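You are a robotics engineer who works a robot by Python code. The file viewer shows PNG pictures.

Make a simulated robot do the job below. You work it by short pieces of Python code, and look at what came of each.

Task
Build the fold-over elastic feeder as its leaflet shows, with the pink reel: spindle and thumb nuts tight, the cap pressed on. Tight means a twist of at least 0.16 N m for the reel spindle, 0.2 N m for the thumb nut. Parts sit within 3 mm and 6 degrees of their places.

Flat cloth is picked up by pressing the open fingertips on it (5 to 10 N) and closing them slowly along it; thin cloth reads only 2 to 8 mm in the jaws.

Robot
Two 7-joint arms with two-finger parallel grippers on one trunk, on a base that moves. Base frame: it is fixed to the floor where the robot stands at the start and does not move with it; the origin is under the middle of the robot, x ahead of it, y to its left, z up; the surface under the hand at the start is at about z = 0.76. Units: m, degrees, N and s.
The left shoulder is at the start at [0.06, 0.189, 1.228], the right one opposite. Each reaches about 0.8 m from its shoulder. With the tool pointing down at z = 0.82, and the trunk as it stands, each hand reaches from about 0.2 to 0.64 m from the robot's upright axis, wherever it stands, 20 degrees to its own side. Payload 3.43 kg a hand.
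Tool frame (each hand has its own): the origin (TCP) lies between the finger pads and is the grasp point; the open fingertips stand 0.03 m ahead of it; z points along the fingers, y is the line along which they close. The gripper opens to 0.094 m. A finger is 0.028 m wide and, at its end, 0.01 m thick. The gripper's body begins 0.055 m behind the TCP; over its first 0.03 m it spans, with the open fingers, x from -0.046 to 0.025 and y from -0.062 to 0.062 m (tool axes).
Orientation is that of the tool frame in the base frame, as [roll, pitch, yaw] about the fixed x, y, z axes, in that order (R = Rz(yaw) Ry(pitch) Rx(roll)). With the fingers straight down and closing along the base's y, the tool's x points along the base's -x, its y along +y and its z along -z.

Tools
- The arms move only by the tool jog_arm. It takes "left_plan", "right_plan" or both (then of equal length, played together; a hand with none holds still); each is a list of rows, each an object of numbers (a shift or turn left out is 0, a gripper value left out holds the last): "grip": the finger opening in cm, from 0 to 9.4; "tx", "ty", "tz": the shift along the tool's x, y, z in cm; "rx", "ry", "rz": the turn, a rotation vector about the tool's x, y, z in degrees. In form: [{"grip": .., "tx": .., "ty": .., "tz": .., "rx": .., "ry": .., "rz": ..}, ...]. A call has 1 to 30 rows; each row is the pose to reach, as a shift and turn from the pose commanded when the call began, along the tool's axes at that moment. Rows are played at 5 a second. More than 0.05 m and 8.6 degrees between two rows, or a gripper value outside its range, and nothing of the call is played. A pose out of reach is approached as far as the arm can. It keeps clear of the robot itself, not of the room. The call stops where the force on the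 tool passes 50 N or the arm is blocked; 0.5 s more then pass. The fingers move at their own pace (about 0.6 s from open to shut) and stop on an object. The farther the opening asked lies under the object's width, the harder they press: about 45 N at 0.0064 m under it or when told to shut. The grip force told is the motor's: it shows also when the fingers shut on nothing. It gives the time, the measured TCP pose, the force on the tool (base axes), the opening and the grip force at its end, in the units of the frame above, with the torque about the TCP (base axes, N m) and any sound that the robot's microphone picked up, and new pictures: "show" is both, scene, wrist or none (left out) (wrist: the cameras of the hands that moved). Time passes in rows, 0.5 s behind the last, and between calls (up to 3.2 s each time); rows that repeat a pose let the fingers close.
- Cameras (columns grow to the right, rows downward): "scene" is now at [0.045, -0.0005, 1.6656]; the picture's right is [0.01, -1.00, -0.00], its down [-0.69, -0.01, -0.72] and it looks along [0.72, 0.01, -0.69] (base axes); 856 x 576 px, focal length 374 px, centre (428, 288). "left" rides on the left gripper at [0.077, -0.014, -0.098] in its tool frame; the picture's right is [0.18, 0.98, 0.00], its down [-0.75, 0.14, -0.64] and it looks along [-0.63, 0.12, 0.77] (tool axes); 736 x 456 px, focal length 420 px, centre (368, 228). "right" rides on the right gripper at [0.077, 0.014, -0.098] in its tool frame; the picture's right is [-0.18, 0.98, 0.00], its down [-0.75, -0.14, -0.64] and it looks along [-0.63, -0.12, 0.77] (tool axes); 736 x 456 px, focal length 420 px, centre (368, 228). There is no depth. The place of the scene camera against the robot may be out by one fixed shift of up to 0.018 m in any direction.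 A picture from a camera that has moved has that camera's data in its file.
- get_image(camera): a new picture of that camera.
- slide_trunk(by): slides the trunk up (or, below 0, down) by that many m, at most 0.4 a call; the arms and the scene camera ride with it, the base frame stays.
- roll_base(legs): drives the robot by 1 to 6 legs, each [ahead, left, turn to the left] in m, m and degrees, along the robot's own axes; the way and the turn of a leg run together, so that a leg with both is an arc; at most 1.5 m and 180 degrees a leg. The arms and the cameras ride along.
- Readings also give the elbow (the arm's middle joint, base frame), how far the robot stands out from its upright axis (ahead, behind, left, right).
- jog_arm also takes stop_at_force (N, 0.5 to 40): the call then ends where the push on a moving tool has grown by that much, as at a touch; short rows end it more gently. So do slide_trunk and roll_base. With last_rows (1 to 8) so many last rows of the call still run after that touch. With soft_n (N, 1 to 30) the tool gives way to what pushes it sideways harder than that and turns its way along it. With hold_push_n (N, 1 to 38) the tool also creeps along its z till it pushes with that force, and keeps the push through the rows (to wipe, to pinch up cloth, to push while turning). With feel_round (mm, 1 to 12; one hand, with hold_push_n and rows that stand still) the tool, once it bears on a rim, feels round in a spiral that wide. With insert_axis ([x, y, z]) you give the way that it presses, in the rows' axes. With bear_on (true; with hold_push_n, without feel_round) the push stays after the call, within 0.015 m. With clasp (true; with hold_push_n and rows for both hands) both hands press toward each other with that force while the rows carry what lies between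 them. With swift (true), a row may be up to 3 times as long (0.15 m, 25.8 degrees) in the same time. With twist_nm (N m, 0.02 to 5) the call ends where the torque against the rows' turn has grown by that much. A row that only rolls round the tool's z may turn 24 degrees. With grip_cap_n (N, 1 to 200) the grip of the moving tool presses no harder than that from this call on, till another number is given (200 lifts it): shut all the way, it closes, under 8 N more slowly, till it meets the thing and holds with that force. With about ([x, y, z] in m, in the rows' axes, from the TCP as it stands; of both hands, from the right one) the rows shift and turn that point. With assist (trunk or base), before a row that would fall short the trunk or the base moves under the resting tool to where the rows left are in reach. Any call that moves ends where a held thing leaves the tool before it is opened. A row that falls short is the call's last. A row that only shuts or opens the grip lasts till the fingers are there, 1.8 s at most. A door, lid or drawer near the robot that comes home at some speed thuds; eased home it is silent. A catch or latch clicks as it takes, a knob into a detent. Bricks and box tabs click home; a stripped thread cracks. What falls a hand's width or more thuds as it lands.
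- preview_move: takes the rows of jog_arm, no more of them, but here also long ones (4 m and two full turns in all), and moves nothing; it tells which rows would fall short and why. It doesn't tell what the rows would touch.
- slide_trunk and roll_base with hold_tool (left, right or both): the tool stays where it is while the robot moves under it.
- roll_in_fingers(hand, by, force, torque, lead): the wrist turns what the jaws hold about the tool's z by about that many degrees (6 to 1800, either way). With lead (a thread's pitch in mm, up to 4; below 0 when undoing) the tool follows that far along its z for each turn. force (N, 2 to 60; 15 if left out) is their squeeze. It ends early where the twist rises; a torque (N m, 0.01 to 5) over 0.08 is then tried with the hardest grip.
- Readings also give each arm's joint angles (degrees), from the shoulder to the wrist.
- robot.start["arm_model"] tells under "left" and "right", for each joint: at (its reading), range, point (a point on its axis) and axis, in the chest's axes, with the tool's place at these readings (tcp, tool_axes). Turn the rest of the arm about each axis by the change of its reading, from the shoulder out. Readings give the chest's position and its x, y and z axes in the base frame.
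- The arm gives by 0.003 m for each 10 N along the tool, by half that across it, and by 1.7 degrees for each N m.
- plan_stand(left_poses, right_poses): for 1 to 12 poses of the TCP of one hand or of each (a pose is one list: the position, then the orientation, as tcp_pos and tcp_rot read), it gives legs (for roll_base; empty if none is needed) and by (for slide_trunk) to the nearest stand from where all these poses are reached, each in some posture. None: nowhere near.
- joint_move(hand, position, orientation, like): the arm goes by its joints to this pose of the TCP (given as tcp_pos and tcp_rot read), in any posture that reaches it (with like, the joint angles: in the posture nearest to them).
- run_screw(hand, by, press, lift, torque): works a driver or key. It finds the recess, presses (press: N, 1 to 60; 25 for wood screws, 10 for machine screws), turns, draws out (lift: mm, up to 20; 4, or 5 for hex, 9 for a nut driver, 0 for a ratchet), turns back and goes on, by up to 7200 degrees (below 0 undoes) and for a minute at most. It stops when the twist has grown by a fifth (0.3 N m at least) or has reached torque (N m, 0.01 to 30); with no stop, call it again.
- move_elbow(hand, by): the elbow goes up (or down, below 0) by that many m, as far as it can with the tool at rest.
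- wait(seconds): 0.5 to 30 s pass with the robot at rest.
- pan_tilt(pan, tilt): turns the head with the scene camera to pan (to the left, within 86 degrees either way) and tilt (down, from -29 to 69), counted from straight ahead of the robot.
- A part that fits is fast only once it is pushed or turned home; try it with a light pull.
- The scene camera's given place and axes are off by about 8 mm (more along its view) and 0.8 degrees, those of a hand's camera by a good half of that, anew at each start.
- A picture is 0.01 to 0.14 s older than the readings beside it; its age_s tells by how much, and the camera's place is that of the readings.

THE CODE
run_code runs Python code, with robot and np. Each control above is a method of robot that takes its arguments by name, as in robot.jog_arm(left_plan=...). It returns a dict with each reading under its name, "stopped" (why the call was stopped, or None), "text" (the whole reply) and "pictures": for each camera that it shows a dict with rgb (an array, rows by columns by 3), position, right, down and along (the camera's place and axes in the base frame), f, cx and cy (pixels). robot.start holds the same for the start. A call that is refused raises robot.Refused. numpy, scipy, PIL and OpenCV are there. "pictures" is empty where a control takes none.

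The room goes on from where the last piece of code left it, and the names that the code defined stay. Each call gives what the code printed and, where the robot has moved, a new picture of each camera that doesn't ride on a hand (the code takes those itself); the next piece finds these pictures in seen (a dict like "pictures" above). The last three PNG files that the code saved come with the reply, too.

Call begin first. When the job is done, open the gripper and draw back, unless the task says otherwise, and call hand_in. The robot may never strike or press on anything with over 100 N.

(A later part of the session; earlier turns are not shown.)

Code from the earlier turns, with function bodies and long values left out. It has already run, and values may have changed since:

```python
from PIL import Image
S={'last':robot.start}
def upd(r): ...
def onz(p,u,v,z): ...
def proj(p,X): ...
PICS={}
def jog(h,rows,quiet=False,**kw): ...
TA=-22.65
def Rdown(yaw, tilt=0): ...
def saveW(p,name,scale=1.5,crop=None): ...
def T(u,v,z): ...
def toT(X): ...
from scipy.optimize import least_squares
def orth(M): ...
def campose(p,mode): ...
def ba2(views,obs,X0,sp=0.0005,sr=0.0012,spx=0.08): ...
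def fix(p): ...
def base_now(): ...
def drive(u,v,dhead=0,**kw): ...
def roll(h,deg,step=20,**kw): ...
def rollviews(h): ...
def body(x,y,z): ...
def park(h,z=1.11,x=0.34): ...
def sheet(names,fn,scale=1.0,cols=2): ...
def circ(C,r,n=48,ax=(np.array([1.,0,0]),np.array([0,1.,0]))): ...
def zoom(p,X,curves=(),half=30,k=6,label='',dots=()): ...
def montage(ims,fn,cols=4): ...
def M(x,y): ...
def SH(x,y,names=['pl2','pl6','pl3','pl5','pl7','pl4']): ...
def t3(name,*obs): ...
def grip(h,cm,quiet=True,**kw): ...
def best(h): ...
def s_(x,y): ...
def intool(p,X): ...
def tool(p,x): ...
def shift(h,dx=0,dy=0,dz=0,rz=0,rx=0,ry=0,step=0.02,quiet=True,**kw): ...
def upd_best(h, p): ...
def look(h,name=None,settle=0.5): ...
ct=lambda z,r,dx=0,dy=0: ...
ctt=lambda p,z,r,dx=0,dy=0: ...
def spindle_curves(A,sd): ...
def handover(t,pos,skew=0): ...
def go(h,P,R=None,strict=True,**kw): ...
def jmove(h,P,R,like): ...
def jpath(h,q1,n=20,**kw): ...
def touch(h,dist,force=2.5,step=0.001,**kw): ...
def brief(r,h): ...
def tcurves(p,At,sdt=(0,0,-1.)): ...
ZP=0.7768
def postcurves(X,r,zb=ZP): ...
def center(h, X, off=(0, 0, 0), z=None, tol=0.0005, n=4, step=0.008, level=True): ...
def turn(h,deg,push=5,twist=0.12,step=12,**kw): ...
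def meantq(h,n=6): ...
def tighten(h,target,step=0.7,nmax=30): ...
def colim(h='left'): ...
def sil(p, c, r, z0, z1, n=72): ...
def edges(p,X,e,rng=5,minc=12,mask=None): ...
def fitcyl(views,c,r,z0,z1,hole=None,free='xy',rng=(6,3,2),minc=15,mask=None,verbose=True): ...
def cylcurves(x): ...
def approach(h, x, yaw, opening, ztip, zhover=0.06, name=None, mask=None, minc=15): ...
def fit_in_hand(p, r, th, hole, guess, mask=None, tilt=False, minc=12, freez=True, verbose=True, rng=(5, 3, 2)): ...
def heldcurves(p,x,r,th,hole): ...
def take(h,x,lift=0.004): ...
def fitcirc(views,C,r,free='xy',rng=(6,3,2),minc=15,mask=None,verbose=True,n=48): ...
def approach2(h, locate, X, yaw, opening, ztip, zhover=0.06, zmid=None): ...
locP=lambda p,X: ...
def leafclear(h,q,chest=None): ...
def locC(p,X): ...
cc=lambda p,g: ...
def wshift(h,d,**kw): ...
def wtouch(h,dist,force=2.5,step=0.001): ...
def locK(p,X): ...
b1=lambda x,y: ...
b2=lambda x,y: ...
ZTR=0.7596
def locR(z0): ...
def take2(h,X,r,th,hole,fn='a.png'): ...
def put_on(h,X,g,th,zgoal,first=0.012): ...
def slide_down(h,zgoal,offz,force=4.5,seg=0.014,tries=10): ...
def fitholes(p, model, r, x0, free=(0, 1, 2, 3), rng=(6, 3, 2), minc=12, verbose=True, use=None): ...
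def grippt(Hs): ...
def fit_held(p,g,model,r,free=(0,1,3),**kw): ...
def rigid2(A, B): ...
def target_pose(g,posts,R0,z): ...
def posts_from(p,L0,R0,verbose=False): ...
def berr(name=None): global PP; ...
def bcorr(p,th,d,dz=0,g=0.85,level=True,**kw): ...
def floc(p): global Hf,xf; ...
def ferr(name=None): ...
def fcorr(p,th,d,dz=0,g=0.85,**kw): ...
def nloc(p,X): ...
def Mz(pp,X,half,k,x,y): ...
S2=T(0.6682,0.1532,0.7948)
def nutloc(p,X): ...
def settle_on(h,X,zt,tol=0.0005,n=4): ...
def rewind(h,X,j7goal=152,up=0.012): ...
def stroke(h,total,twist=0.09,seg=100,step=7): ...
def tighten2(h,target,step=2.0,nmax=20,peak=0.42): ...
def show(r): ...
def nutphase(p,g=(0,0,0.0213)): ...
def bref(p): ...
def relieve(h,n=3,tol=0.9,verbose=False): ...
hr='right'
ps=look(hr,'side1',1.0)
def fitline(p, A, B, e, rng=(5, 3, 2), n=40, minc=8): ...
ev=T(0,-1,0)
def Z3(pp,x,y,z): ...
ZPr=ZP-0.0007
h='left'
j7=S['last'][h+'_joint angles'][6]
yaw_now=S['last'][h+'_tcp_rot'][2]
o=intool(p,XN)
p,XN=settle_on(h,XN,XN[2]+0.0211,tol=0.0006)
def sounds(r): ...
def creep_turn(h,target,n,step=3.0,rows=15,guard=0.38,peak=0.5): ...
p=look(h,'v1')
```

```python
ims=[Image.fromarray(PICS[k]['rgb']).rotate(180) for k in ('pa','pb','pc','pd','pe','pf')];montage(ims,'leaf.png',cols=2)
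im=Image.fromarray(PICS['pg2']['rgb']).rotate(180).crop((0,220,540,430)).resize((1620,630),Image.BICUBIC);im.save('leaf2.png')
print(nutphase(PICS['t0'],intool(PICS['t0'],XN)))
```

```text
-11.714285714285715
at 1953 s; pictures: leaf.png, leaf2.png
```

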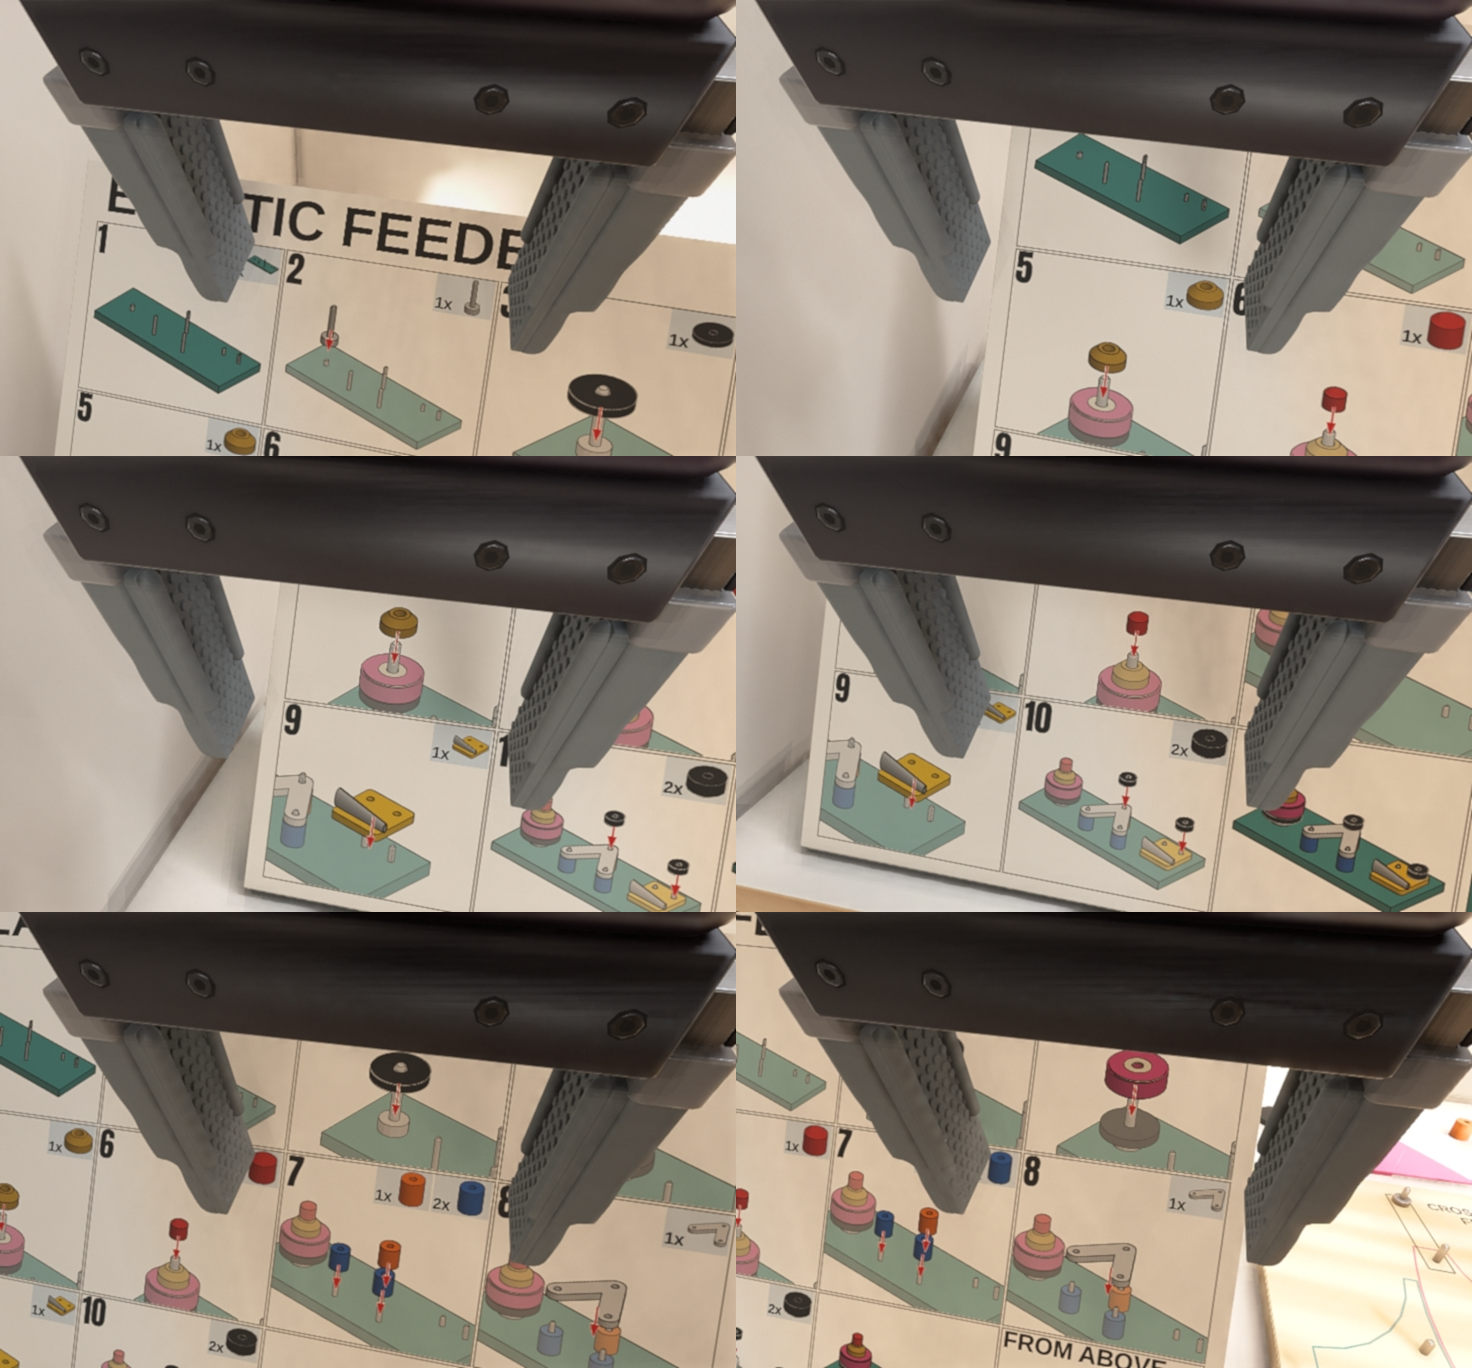

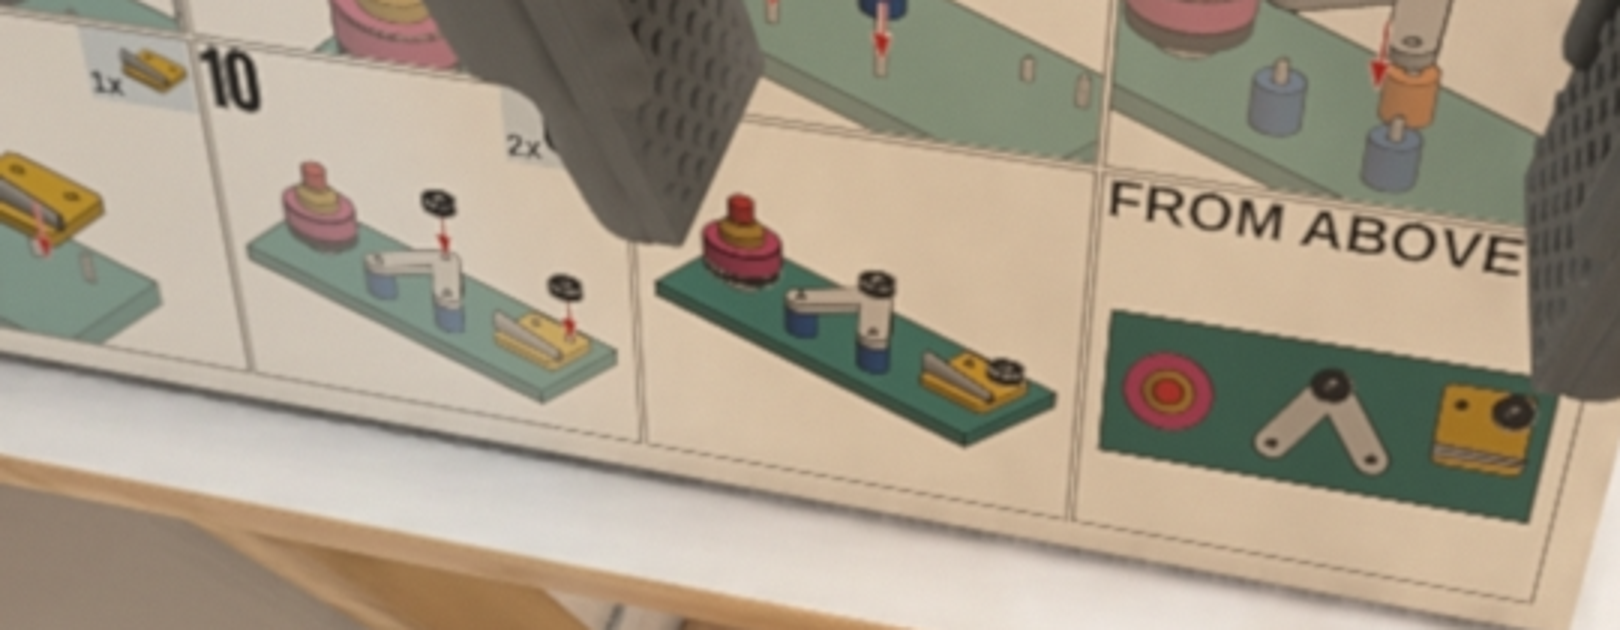

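```python
def back_turn(h,deg,speed):
    rows=int(min(30,np.ceil(abs(deg)/(speed*0.2))))
    r=jog(h,[dict(rz=deg*(k+1)/rows) for k in range(rows)],quiet=True,twist_nm=0.55);a=r[h+'_torque'][2];snd=sounds(r)
    upd(robot.wait(seconds=1.5));t,f=meantq(h,3)
    print(S['last'][h+'_joint angles'][6],a,round(float(t[2]),3),S['last'][h+'_gripper_width'],np.round(f,1),snd,r['stopped'] or '')
    return r,f
for deg,sp in [(-9,1.5),(-9,1.5),(-12,2),(-12,2),(-18,3),(-18,3),(-18,3),(-18,3),(-18,3),(-18,3),(-15,3)]:
    r,f=back_turn(h,deg,sp)
    if r['stopped']: break
    if np.hypot(*f[:2])>3: relieve(h,2,2.0)
p=look(h,'v2');print('phase',nutphase(p));saveW(p,'v2.png',1.5)
```

```text
11.6 -0.3 -0.02 0.0248 [1.1 1.5 0.4] [] 
20.2 -0.26 0.04 0.0248 [1.  1.1 0.3] [] 
32.2 -0.19 -0.05 0.0248 [1.4 1.9 2.8] [] 
44.3 -0.17 -0.037 0.0248 [1.2 1.5 0.2] [] 
62.0 -0.19 -0.037 0.0248 [1.2 1.6 0.1] [] 
80.2 -0.16 -0.04 0.0248 [1.3 1.4 0. ] [] 
97.9 -0.18 -0.02 0.0248 [1.1 1.2 0.1] [] 
116.1 -0.17 -0.04 0.0248 [1.3 1.6 0.2] [] 
134.0 -0.09 0.003 0.0248 [2.1 1.9 0.1] [] 
151.2 -0.1 -0.03 0.0248 [-1.3  2.6  0.4] [] 
166.1 -0.05 -0.04 0.0248 [-2.3  3.1 -0.2] [] 
phase 8.25
at 2070 s; pictures: scene, v2.png
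```

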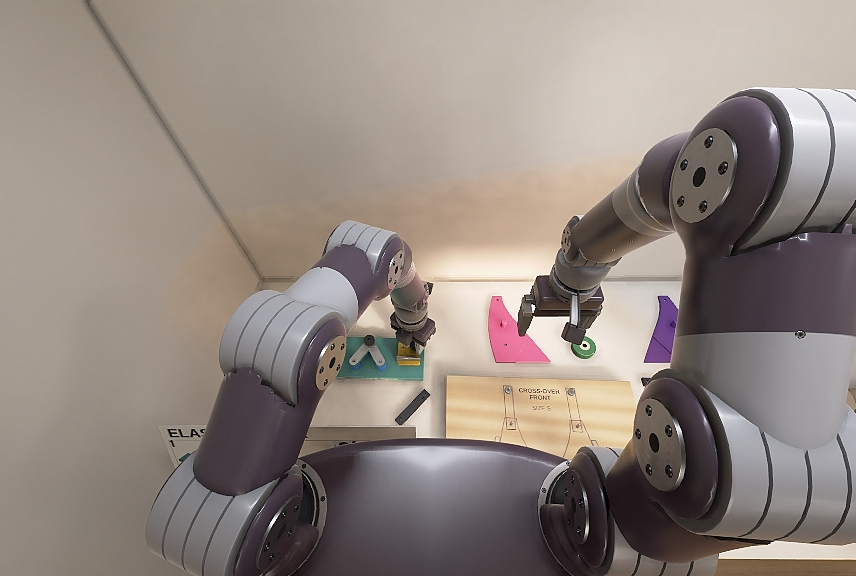

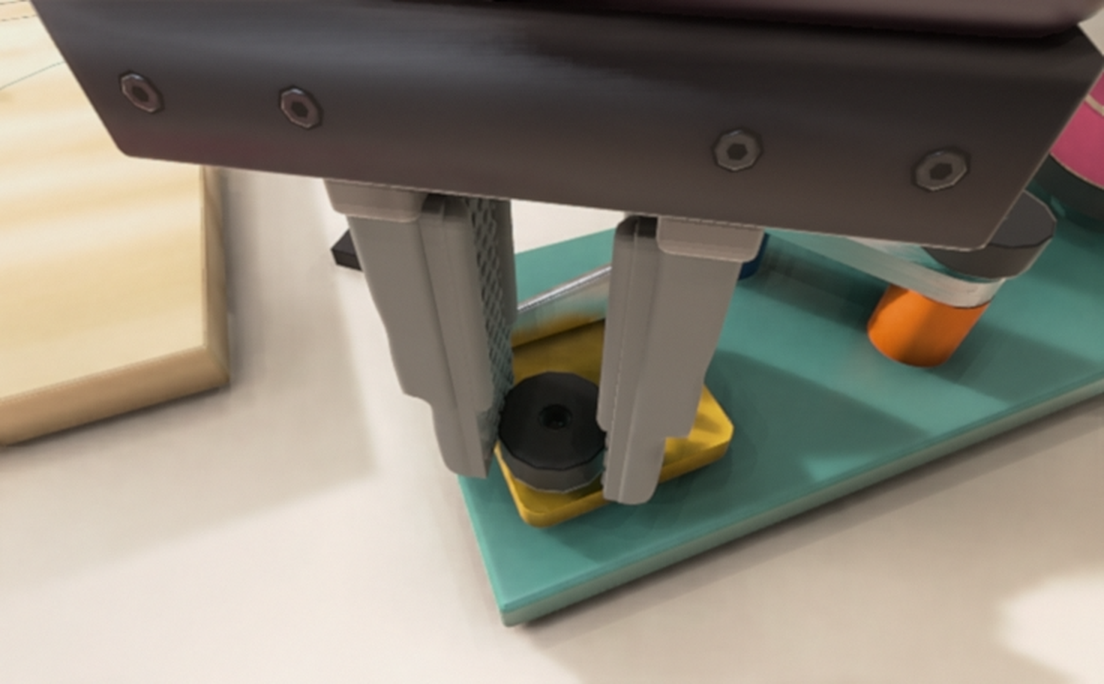

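```python
def rewind_by(h,X,deg,up=0.012):
    grip(h,3.3);shift(h,dz=-up,step=0.004)
    roll(h,deg,step=20)
    p=look(h);X=nutloc(p,X);o=intool(p,X);shift(h,o[0]*0.8,o[1]*0.8,0)
    return settle_on(h,X,X[2]+0.0211,tol=0.0006,n=3)
def unstroke(h,total,seg=100):
    grip(h,2.75);grip(h,0,grip_cap_n=200);relieve(h,2,2.0)
    done=0
    while done<total-1:
        a=min(seg,total-done);n=int(np.ceil(a/8))
        r=jog(h,[dict(rz=-a*(k+1)/n,tz=-0.1*a/360*(k+1)/n) for k in range(n)],quiet=True,twist_nm=0.15);done+=a
        t,f=meantq(h,1);print('   j7',r[h+'_joint angles'][6],'z',round(S['last'][h+'_tcp_pos'][2],4),np.round(f,1),r[h+'_torque'],sounds(r))
        if r['stopped']: return r
        if np.hypot(*f[:2])>3: relieve(h,2,2.0)
    return r
pos=1395.;XN[2]=0.7983
for s in range(3):
    p,XN=rewind_by(h,XN,300)
    j0=S['last'][h+'_joint angles'][6]
    r=unstroke(h,300)
    d=S['last'][h+'_joint angles'][6]-j0;pos-=d;XN[2]+=d/360*0.001;print('pos',pos)
    if r['stopped']: break
```

```text
off [-0.45  0.01] dz 11.6 tilt [0.02 0.05] nut [0.6691 0.1526 0.7983]
  off [-0.08  0.31] dz 0.0 tilt [-0.01  0.09] nut [0.668  0.1526 0.7983]
   j7 -31.9 z 0.819 [ 1.9 -2.4 -0. ] [-0.06, -0.26, 0.01] []
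   j7 68.0 z 0.8201 [2.1 3.5 0.4] [0.21, -0.12, -0.02] []
   j7 165.7 z 0.8206 [-4.7  2.6  0. ] [0.05, 0.18, -0.05] []
pos 1096.5
  off [-0.07  0.05] dz 12.2 tilt [ 0.24 -0.02] nut [0.6688 0.1524 0.7991]
  off [0.66 0.69] dz -0.6 tilt [ 0.2  -0.04] nut [0.6684 0.1534 0.7991]
  off [-0.05 -0.06] dz -0.1 tilt [ 0.25 -0.02] nut [0.6677 0.152  0.7991]
   j7 -32.2 z 0.8203 [ 2.4 -2.5  0.1] [-0.01, 0.0, -0.04] []
   j7 68.2 z 0.8197 [2.3 3.5 0. ] [0.3, -0.07, -0.04] []
   j7 166.1 z 0.8217 [-4.2  2.5 -0.2] [0.08, 0.16, -0.04] []
pos 797.1
  off [-0.23  0.11] dz 12.0 tilt [ 0.33 -0.08] nut [0.668  0.1524 0.8   ]
  off [0.89 0.17] dz 0.2 tilt [ 0.25 -0.09] nut [0.6679 0.153  0.8   ]
  off [-0.39 -0.12] dz 0.1 tilt [ 0.32 -0.16] nut [0.6682 0.1527 0.8   ]
   j7 -32.3 z 0.8201 [ 0.4 -2.  -0.1] [-0.02, -0.02, 0.0] []
   j7 67.6 z 0.8217 [ 4.2 -0.8 -0. ] [0.18, -0.1, -0.01] []
   j7 167.4 z 0.8223 [-2.4  2.6  0.5] [-0.08, -0.12, -0.01] []
pos 496.8
at 2158 s; pictures: scene
```

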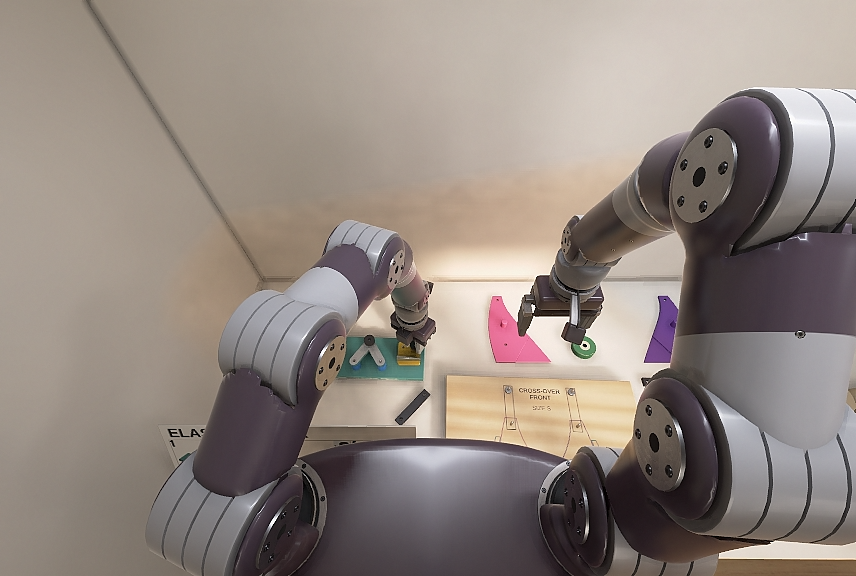

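```python
def pulltest(h,dist=0.003,force=3.0):
    z0=S['last'][h+'_tcp_pos'][2]
    r=upd(robot.jog_arm(**{h+'_plan':[dict(tz=-100*dist*(k+1)/10) for k in range(10)]},stop_at_force=force))
    t,f=meantq(h,1);dz=S['last'][h+'_tcp_pos'][2]-z0
    return dz,f,t,r['stopped']
free=False
for s in range(2):
    p,XN=rewind_by(h,XN,300)
    grip(h,2.75);grip(h,0,grip_cap_n=200);relieve(h,2,2.0)
    for k in range(6):
        j0=S['last'][h+'_joint angles'][6]
        r=jog(h,[dict(rz=-50*(i+1)/7,tz=-0.014*(i+1)/7) for i in range(7)],quiet=True,twist_nm=0.15)
        d=S['last'][h+'_joint angles'][6]-j0;pos-=d;XN[2]+=d/360*0.001
        relieve(h,2,1.8)
        dz,f,t,st=pulltest(h)
        print('pos',round(pos),'z',S['last'][h+'_tcp_pos'][2],'dz',round(dz*1000,1),np.round(f,1),np.round(t,2),bool(st),sounds(r))
        if dz>0.0018 and not st: free=True;break
    if free: break
p=look(h,'v3');g_=fit_in_hand(p,0.0131,0.010,0.0033,[0,0,0.0211],freez=False);saveW(p,'v3.png',1.5)
```

```text
off [-0.25 -0.27] dz 12.3 tilt [0.26 0.28] nut [0.6684 0.1523 0.8008]
  off [ 1.2  -0.24] dz -0.9 tilt [0.25 0.32] nut [0.6688 0.1525 0.8008]
  off [-0.11 -0.08] dz -0.1 tilt [-0.  -0.3] nut [0.6686 0.1528 0.8008]
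pos 447 z 0.823 dz 0.0 [-0.5 -1.8  0.1] [-0.06 -0.03  0.05] True []
pos 398 z 0.8232 dz 0.0 [-0.1 -1.7  0.2] [-0.06  0.    0.01] True []
pos 347 z 0.8233 dz 0.0 [-0.3 -2.  -0.2] [-0.05  0.01  0.02] True []
pos 297 z 0.8234 dz 0.0 [0.5 1.5 0.2] [ 0.   -0.01  0.02] True []
pos 247 z 0.8235 dz 0.0 [-0.5 -2.  -0.2] [-0.08  0.01  0.02] True []
pos 197 z 0.8236 dz 0.0 [-0.5 -1.5 -0.5] [-0.03 -0.03  0.  ] True []
  off [-0.78  0.04] dz 13.4 tilt [ 0.29 -0.31] nut [0.6686 0.1523 0.8016]
  off [-0.41  0.55] dz -0.3 tilt [-0.05  0.23] nut [0.6673 0.1521 0.8016]
  off [-0.02  0.23] dz -0.2 tilt [-0.05  0.23] nut [0.6673 0.1521 0.8016]
pos 147 z 0.8224 dz 0.0 [ 1.   1.5 -0.1] [ 0.06 -0.01  0.  ] True []
pos 97 z 0.822 dz 0.0 [-0.6 -2.  -0.1] [-0.07  0.04  0.  ] True []
pos 47 z 0.8211 dz 0.0 [-0.8 -1.6  0.2] [-0.05 -0.02  0.01] True []
pos -3 z 0.8253 dz 2.1 [-0.  -0.  -0.2] [-0.04  0.02 -0.01] False []
in hand mm [ 0.35  0.22 21.1 ] tilt 0.0 n 66 med 0.35
at 2241 s; pictures: scene, v3.png
```

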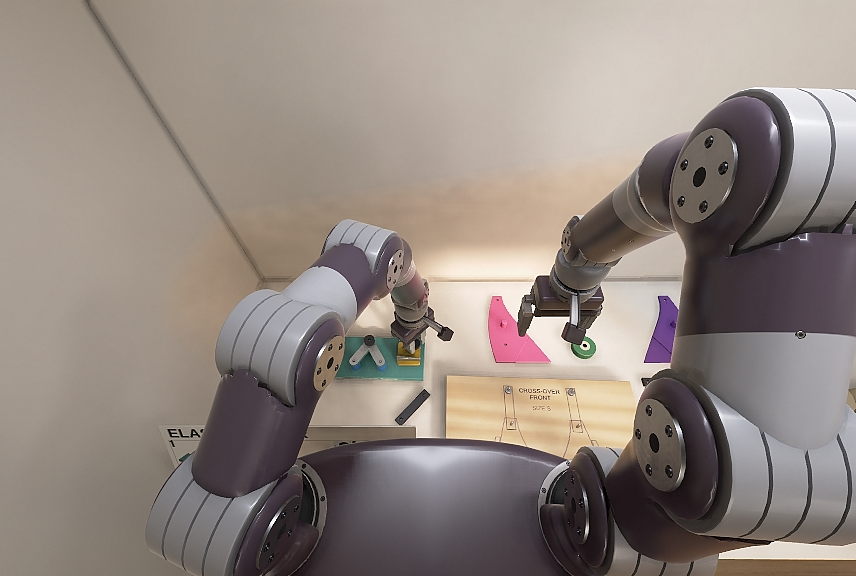

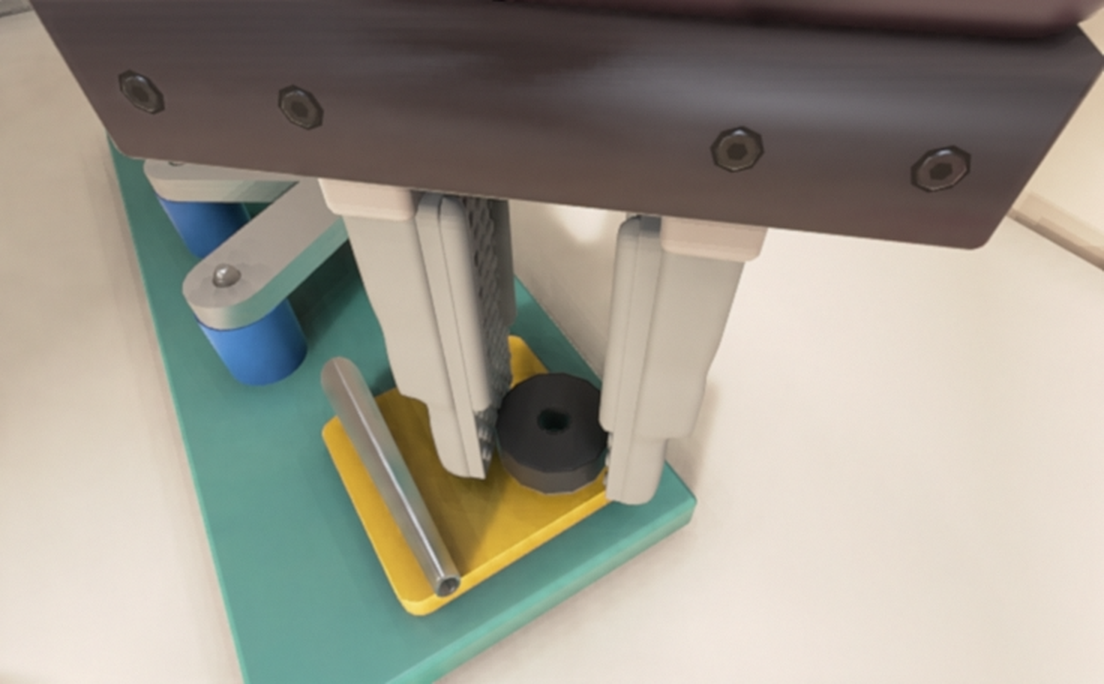

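```python
shift(h,dz=-0.008,step=0.001,stop_at_force=4)
shift(h,dz=-0.03,step=0.006)
j7=S['last'][h+'_joint angles'][6];roll(h,-(155-j7),step=10)
p=look(h,'v4',0.8);g_=fit_in_hand(p,0.0131,0.010,0.0033,[0,0,0.0211],freez=False);saveW(p,'v4.png',1.5)
montage([zoom(p,S2,[circ(S2,0.0021),circ(np.r_[S2[:2],0.7845],0.0035)],half=40,k=10)],'m.png')
```

```text
in hand mm [ 0.32  0.11 21.1 ] tilt 0.0 n 64 med 0.35
at 2248 s; pictures: scene, v4.png, m.png
```

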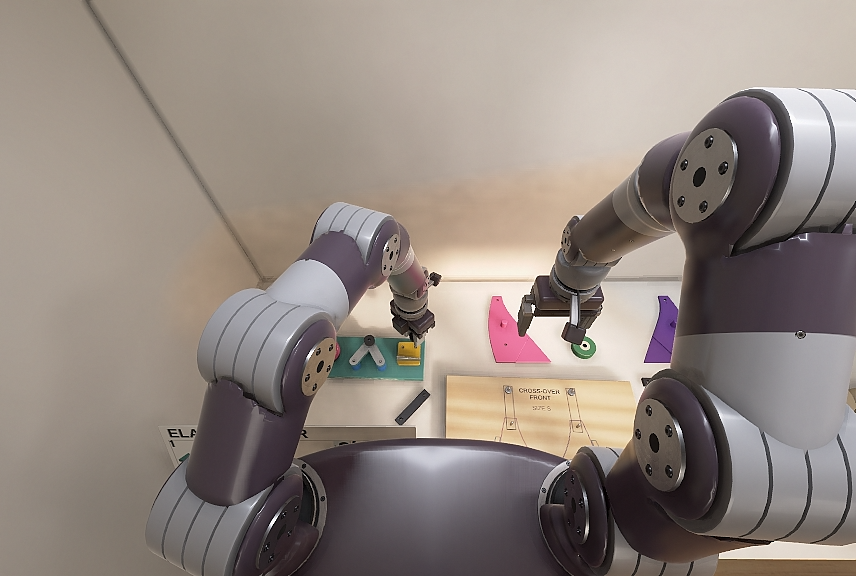

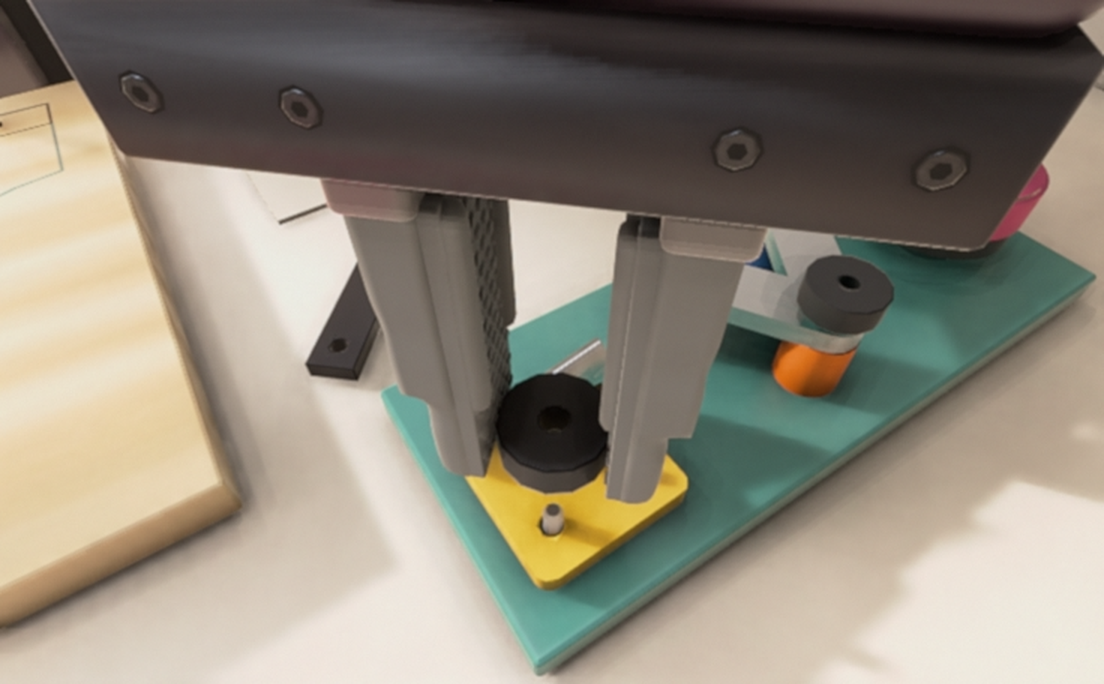

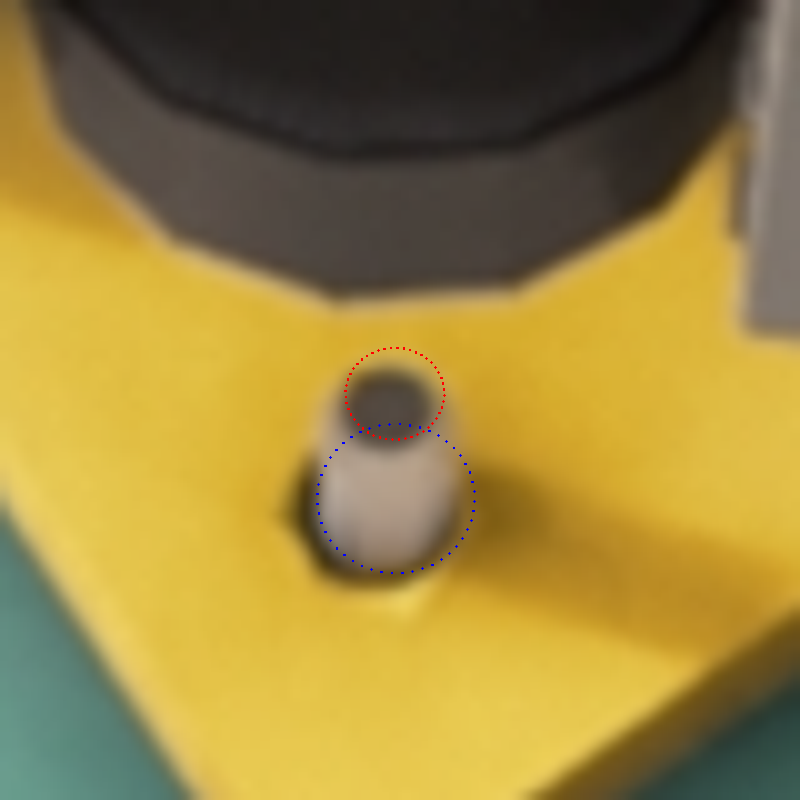

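```python
S2b=onz(p,*M(387,407),0.7948);print(toT(S2b));S2b=(S2b*2+T(0.6684,0.1526,0.7948))/3
offN=np.array([0.0003,0.0001,0.0351])
p=center(h,S2b,offN,z=S2b[2]+offN[2]+0.003,tol=0.0004,n=5)
r=touch(h,0.011,3.0,0.0005)
p=look(h,'v5',0.8);print('bottom',round(p['P'][2]-offN[2],4),S['last'][h+'_mean force'],S['last'][h+'_torque'],np.round(intool(p,S2b)*1000,2))
```

```text
[0.6685 0.1526 0.7948]
centre err mm [-0.5   0.51] z 0.8332 tilt 0.12 iters 4
l t 2256.9 T [0.6676, 0.1522, 0.8269] rot [180.0, 0.1, -67.7] F [0.3, 0.2, -0.3] Tq [0.04, -0.03, 0.01] w 0.0255 gf 44.7 j7 155.6 | STOP: stopped in row 15 (left hand): the force on the tool changed by as much as was asked; the commanded pose now l 
bottom 0.7922 [0.44, 0.82, 0.5] [0.05, -0.03, 0.03] [ 0.07 -0.37 32.53]
at 2258 s; pictures: scene
```

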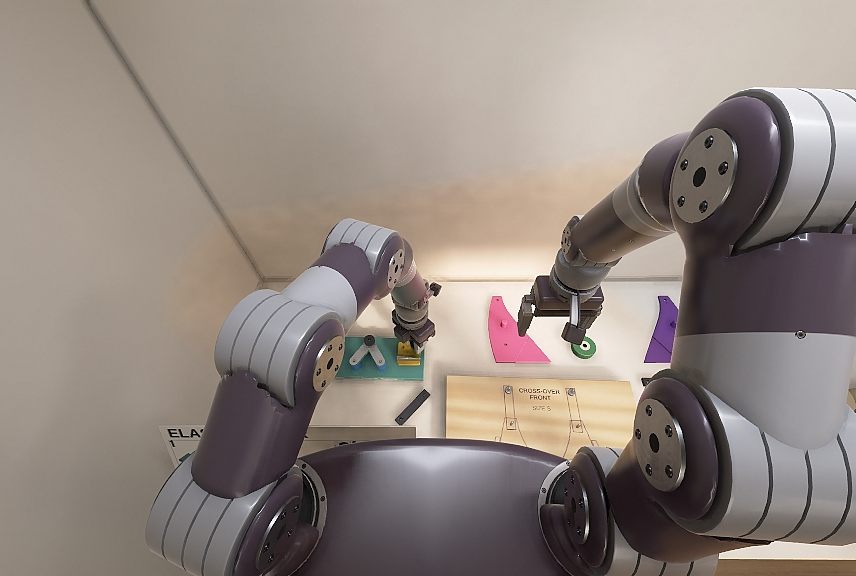

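```python
for i in range(4):
    t,f=meantq(h,3);print(np.round(f,2),np.round(t,3))
    if np.hypot(*f[:2])>0.4:
        lat=np.r_[f[:2],0];wshift(h,lat/np.linalg.norm(lat)*0.0005)
    r=touch(h,0.007,3.0,0.0005)
    p=look(h,None,0.8);b=p['P'][2]-offN[2];print('bottom',round(b,4),S['last'][h+'_mean force'],S['last'][h+'_torque'],np.round(intool(p,S2b)*1000,2))
    if b<0.7895: break
g_=fit_in_hand(p,0.0131,0.010,0.0033,[0,0,0.0211],freez=False)
```

```text
[0.44 0.76 0.64] [ 0.027 -0.007  0.003]
l t 2262.1 T [0.6672, 0.1533, 0.8233] rot [179.9, 0.2, -67.7] F [0.1, 2.5, -0.9] Tq [0.06, 0.01, 0.03] w 0.0255 gf 45.4 j7 155.5 | STOP: stopped in row 10 (left hand): the force on the tool changed by as much as was asked; the commanded pose now l 
bottom 0.7878 [-1.39, 2.36, -0.92] [0.06, 0.01, 0.02] [ 0.66 -0.14 28.1 ]
in hand mm [ 0.25  0.25 21.1 ] tilt 0.0 n 64 med 0.36
at 2263 s; pictures: scene
```

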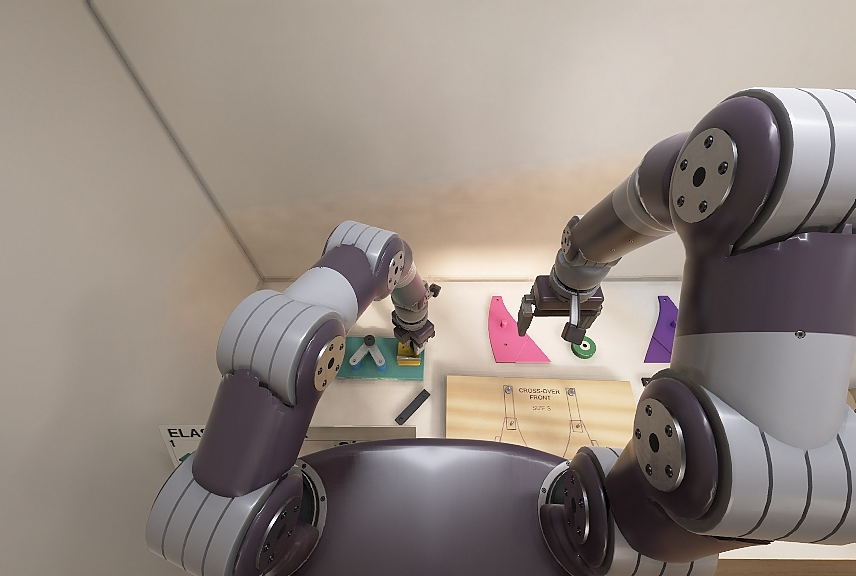

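```python
relieve(h,3,1.5)
pos=0.
for k in range(3):
    j0=S['last'][h+'_joint angles'][6]
    r=turn(h,103,push=3,twist=0.10,step=7)
    p=look(h,None,0.5);pos+=j0-S['last'][h+'_joint angles'][6];print('bottom',round(p['P'][2]-offN[2],4),S['last'][h+'_mean force'],pos)
    if r['stopped']: break
    if np.hypot(*S['last'][h+'_mean force'][:2])>2.5: relieve(h,2,2.0)
XN=np.r_[tool(p,[0,0,0.0211])[:2],0.7978+(1407-pos)/360*0.001]
if not r['stopped']:
  for s in range(3):
    p,XN=rewind_by(h,XN,-305)
    j0=S['last'][h+'_joint angles'][6]
    r,p=stroke(h,j0+157,seg=105)
    d=j0-S['last'][h+'_joint angles'][6];pos+=d;XN[2]-=d/360*0.001;print('pos',pos)
    if r['stopped']: break
```

```text
l t 2268.8 T [0.6698, 0.1527, 0.8225] rot [179.9, 0.2, -170.8] F [1.9, -1.8, 2.2] Tq [-0.01, 0.04, 0.03] w 0.0255 gf 44.9 j7 53.0  
bottom 0.7875 [2.17, -2.27, 1.79] 102.29999999999998
l t 2275.7 T [0.668, 0.1517, 0.8225] rot [179.8, 0.2, 86.0] F [-2.0, -4.3, 2.2] Tq [-0.05, 0.0, -0.02] w 0.0255 gf 44.6 j7 -51.0  
bottom 0.7871 [-2.27, -4.57, 2.79] 206.2
l t 2282.1 T [0.6677, 0.1516, 0.8222] rot [180.0, 0.4, -16.6] F [-1.2, 2.2, 4.1] Tq [-0.05, 0.01, 0.05] w 0.0255 gf 45.3 j7 -154.1  
bottom 0.7867 [-1.9, 2.85, 2.81] 309.6
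  off [-0.99 -0.17] dz 11.4 tilt [0.04 0.09] nut [0.6682 0.1529 0.8008]
  off [-0.06 -0.41] dz -0.0 tilt [0.1  0.08] nut [0.6686 0.1529 0.8008]
l t 2302.2 T [0.6692, 0.1528, 0.8206] rot [179.9, 0.2, -176.5] F [3.2, -2.4, 1.0] Tq [0.04, 0.04, 0.03] w 0.0253 gf 44.7 j7 47.2  
   bottom 0.7854 [2.7, -2.54, 1.83]
l t 2309.1 T [0.6686, 0.1528, 0.8214] rot [179.9, -0.1, 78.0] F [-3.7, -0.9, 3.7] Tq [-0.08, -0.07, 0.01] w 0.0253 gf 45.1 j7 -58.6  
   bottom 0.786 [-3.15, -1.46, 3.59]
l t 2315.5 T [0.6673, 0.1522, 0.8209] rot [-180.0, 0.4, -19.6] F [-0.9, 2.9, 0.6] Tq [-0.02, -0.06, -0.03] w 0.0252 gf 44.9 j7 -156.8  
   bottom 0.7853 [-1.33, 2.59, 0.46]
pos 618.2
  off [0.07 0.37] dz 10.2 tilt [0.12 0.22] nut [0.6679 0.1526 0.8   ]
  off [-0.02 -0.01] dz 0.1 tilt [0.16 0.26] nut [0.6675 0.1523 0.8   ]
l t 2330.6 T [0.67, 0.1528, 0.8208] rot [179.7, 0.2, -180.0] F [3.5, 0.1, 2.0] Tq [0.01, -0.04, -0.01] w 0.0256 gf 45.4 j7 44.3  
   bottom 0.7865 [3.31, 0.39, 2.42]
l t 2337.3 T [0.6674, 0.1521, 0.8207] rot [179.8, -0.2, 75.4] F [-2.9, -4.6, 2.0] Tq [-0.18, -0.18, 0.02] w 0.0252 gf 44.5 j7 -60.6  
   bottom 0.7865 [-3.49, -4.11, 2.69]
l t 2343.7 T [0.6682, 0.1526, 0.8207] rot [-179.8, 0.2, -20.2] F [-1.7, 5.2, 1.0] Tq [0.07, 0.1, 0.04] w 0.0252 gf 44.9 j7 -156.7  
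   bottom 0.7855 [-1.66, 5.42, 1.07]
pos 923.8000000000001
  off [0.12 0.24] dz 12.6 tilt [0.09 0.1 ] nut [0.6678 0.1518 0.7991]
  off [ 0.4  -0.61] dz -0.1 tilt [0.15 0.12] nut [0.6685 0.1528 0.7991]
  off [0.18 0.39] dz -0.7 tilt [0.11 0.15] nut [0.6672 0.1529 0.7991]
l t 2362.7 T [0.6689, 0.1526, 0.8208] rot [180.0, 0.1, 179.5] F [-1.0, -1.1, 2.4] Tq [-0.05, 0.03, 0.03] w 0.0252 gf 45.2 j7 43.5  
   bottom 0.7847 [-0.2, -2.56, 2.34]
l t 2366.6 T [0.6681, 0.1528, 0.8192] rot [179.8, 0.1, 74.9] F [-0.8, -5.9, 0.3] Tq [-0.04, -0.04, 0.01] w 0.0252 gf 44.6 j7 -62.0  
   bottom 0.784 [-1.73, -4.84, 2.44]
l t 2372.9 T [0.6686, 0.1535, 0.8186] rot [179.9, 0.1, -19.9] F [-1.6, 3.0, 3.9] Tq [-0.04, -0.04, 0.04] w 0.0252 gf 45.0 j7 -157.3  
   bottom 0.7836 [-1.18, 3.19, 2.96]
pos 1229.6
at 2376 s; pictures: scene
```

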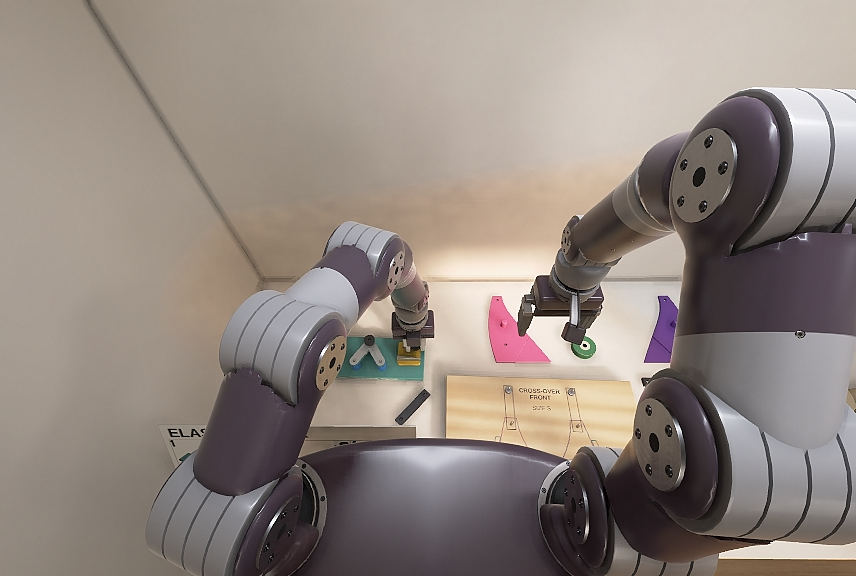

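```python
p,XN=rewind_by(h,XN,-305)
j0=S['last'][h+'_joint angles'][6]
r,p=stroke(h,120,seg=60,step=4)
pos+=j0-S['last'][h+'_joint angles'][6];print('pos',pos)
grip(h,3.2);XN[2]=0.7980;p,XN=settle_on(h,XN,XN[2]+0.0211,tol=0.0005,n=3)
grip(h,2.75);grip(h,0,quiet=False,grip_cap_n=200);relieve(h,2,1.5,True)
def step_turn(h,n,step=5.0,rows=5,target=0.27,peak=0.42,guard=0.36):
    global pos
    for i in range(n):
        j0=S['last'][h+'_joint angles'][6]
        r=jog(h,[dict(rz=step*(k+1)/rows) for k in range(rows)],quiet=True,twist_nm=guard);a=r[h+'_torque'][2];snd=sounds(r)
        w=upd(robot.wait(seconds=1.5));snd+=sounds(w)
        t,f=meantq(h,4);pos+=j0-S['last'][h+'_joint angles'][6]
        print(round(pos,1),S['last'][h+'_joint angles'][6],a,np.round(t,3),S['last'][h+'_gripper_width'],np.round(f,1),snd,r['stopped'] or '')
        if r['stopped'] or snd or t[2]>target or a>peak: return True
    return False
if not r['stopped']: step_turn(h,20,5.0,5,target=0.15)
```

```text
off [ 0.61 -0.33] dz 10.7 tilt [0.16 0.2 ] nut [0.6677 0.1527 0.7983]
  off [-0.76  0.49] dz 1.0 tilt [0.14 0.2 ] nut [0.6672 0.1536 0.7983]
  off [-0.33 -0.33] dz -0.6 tilt [0.13 0.24] nut [0.6671 0.153  0.7983]
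l t 2391.8 T [0.6685, 0.1531, 0.819] rot [180.0, 0.1, -134.8] F [3.5, 1.0, 2.8] Tq [0.03, 0.03, 0.02] w 0.0253 gf 45.6 j7 88.9  
   bottom 0.7844 [3.86, 1.21, 2.16]
l t 2398.3 T [0.6685, 0.1521, 0.8184] rot [180.0, 0.1, 165.2] F [0.6, -5.7, 1.4] Tq [-0.01, 0.0, 0.03] w 0.0253 gf 45.3 j7 28.1  
   bottom 0.783 [0.67, -5.3, 2.01]
pos 1349.8999999999999
  off [ 0.37 -0.65] dz -1.6 tilt [ 0.01 -0.02] nut [0.6681 0.1521 0.798 ]
  off [-0.69  0.18] dz 0.7 tilt [0.02 0.01] nut [0.67   0.1533 0.798 ]
  off [ 0.44 -0.01] dz -0.2 tilt [0.01 0.04] nut [0.6693 0.153  0.798 ]
l t 2406.0 T [0.6681, 0.1527, 0.8188] rot [180.0, -0.1, 165.0] F [-0.7, -1.0, 0.4] Tq [-0.01, 0.0, 0.0] w 0.0253 gf 44.3 j7 28.3  
  F [-0.58 -0.52  0.3 ] Tq [-0.03   0.035  0.   ]
1354.5 23.7 0.0 [-0.025 -0.025 -0.003] 0.0253 [ 1.4  1.7 -0.2] [] 
1359.5 18.7 0.04 [-0.032 -0.035  0.005] 0.0255 [1.2 1.4 0.1] [] 
1364.5 13.7 0.03 [-0.012  0.    -0.008] 0.0255 [1.  1.5 0.1] [] 
1369.7 8.5 0.04 [-0.008 -0.03   0.025] 0.0255 [-0.5 -2.3 -0.1] [] 
1374.5 3.7 0.07 [-0.035 -0.01  -0.002] 0.0255 [ 1.1  1.3 -0. ] [] 
1379.4 -1.2 0.05 [-0.088 -0.01   0.017] 0.0255 [-0.5 -2.3 -0.1] [] 
1384.8 -6.6 0.06 [-0.04  -0.008 -0.008] 0.0255 [-0.2 -2.   0.1] [] 
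1389.8 -11.6 0.08 [-0.012 -0.01   0.02 ] 0.0255 [-0.4 -2.1 -0. ] [] 
1394.7 -16.5 0.07 [-0.008 -0.032  0.012] 0.0255 [-0.2 -2.  -0.1] [] 
1399.6 -21.4 0.09 [-0.04  -0.005  0.02 ] 0.0255 [-0.8 -2.   0.1] [] 
1404.8 -26.6 0.07 [-0.04  -0.035  0.035] 0.0255 [-0.4 -2.1  0.2] [] 
1409.5 -31.3 0.11 [-0.032 -0.022 -0.005] 0.0255 [-2.9 -1.5 -0.1] [] 
1414.4 -36.2 0.09 [-0.025 -0.042  0.03 ] 0.0255 [-3.1 -1.4  0. ] [] 
1419.1 -40.9 0.13 [ 0.045 -0.108  0.005] 0.0254 [-3.5 -1.5  0.2] [] 
1424.3 -46.1 0.08 [ 0.    -0.082  0.035] 0.025 [-3.6 -1.3  0.2] [] 
1428.8 -50.6 0.1 [ 0.065 -0.188 -0.02 ] 0.0247 [-4.1 -1.5  0.2] [] 
1433.4 -55.2 0.1 [-0.008 -0.245 -0.032] 0.025 [-4.2 -1.8  0.1] [] 
1439.3 -61.1 0.14 [-0.025 -0.173  0.032] 0.025 [-4.2 -1.   0.8] [] 
1444.2 -66.0 0.07 [-0.158 -0.112 -0.015] 0.025 [-5.2 -3.5 -0.1] [] 
1449.3 -71.1 0.1 [-0.062 -0.02   0.038] 0.025 [-3.3 -1.1  0.2] []
at 2503 s; pictures: scene
```

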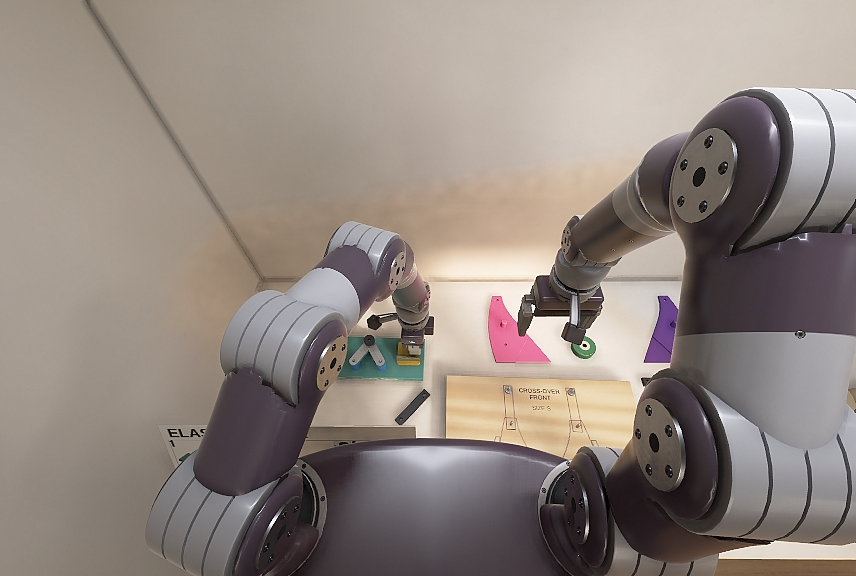

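```python
pn=look(h,'w1')
print('phase before',nutphase(p,intool(p,XN)),'now',nutphase(pn))
vals=[]
for i in range(12):
    r=upd(robot.wait(seconds=0.5));vals.append(r[h+'_torque']+r[h+'_wrist_force']+[r[h+'_gripper_width']*1000]+r['right_torque'])
vals=np.array(vals);print(np.round(vals.mean(0),3),np.round(vals.std(0),3))
montage([zoom(pp,tool(pp,[0,0,0.026]),half=60,k=6) for pp in (p,pn)],'m.png');saveW(pn,'w1.png',1.5)
```

```text
phase before 10.75 now 2.25
[-0.061 -0.044  0.029 -3.308 -1.083  0.1   25.     0.001  0.003 -0.009] [0.018 0.018 0.014 0.33  0.334 0.52  0.    0.01  0.01  0.023]
at 2510 s; pictures: scene, m.png, w1.png
```

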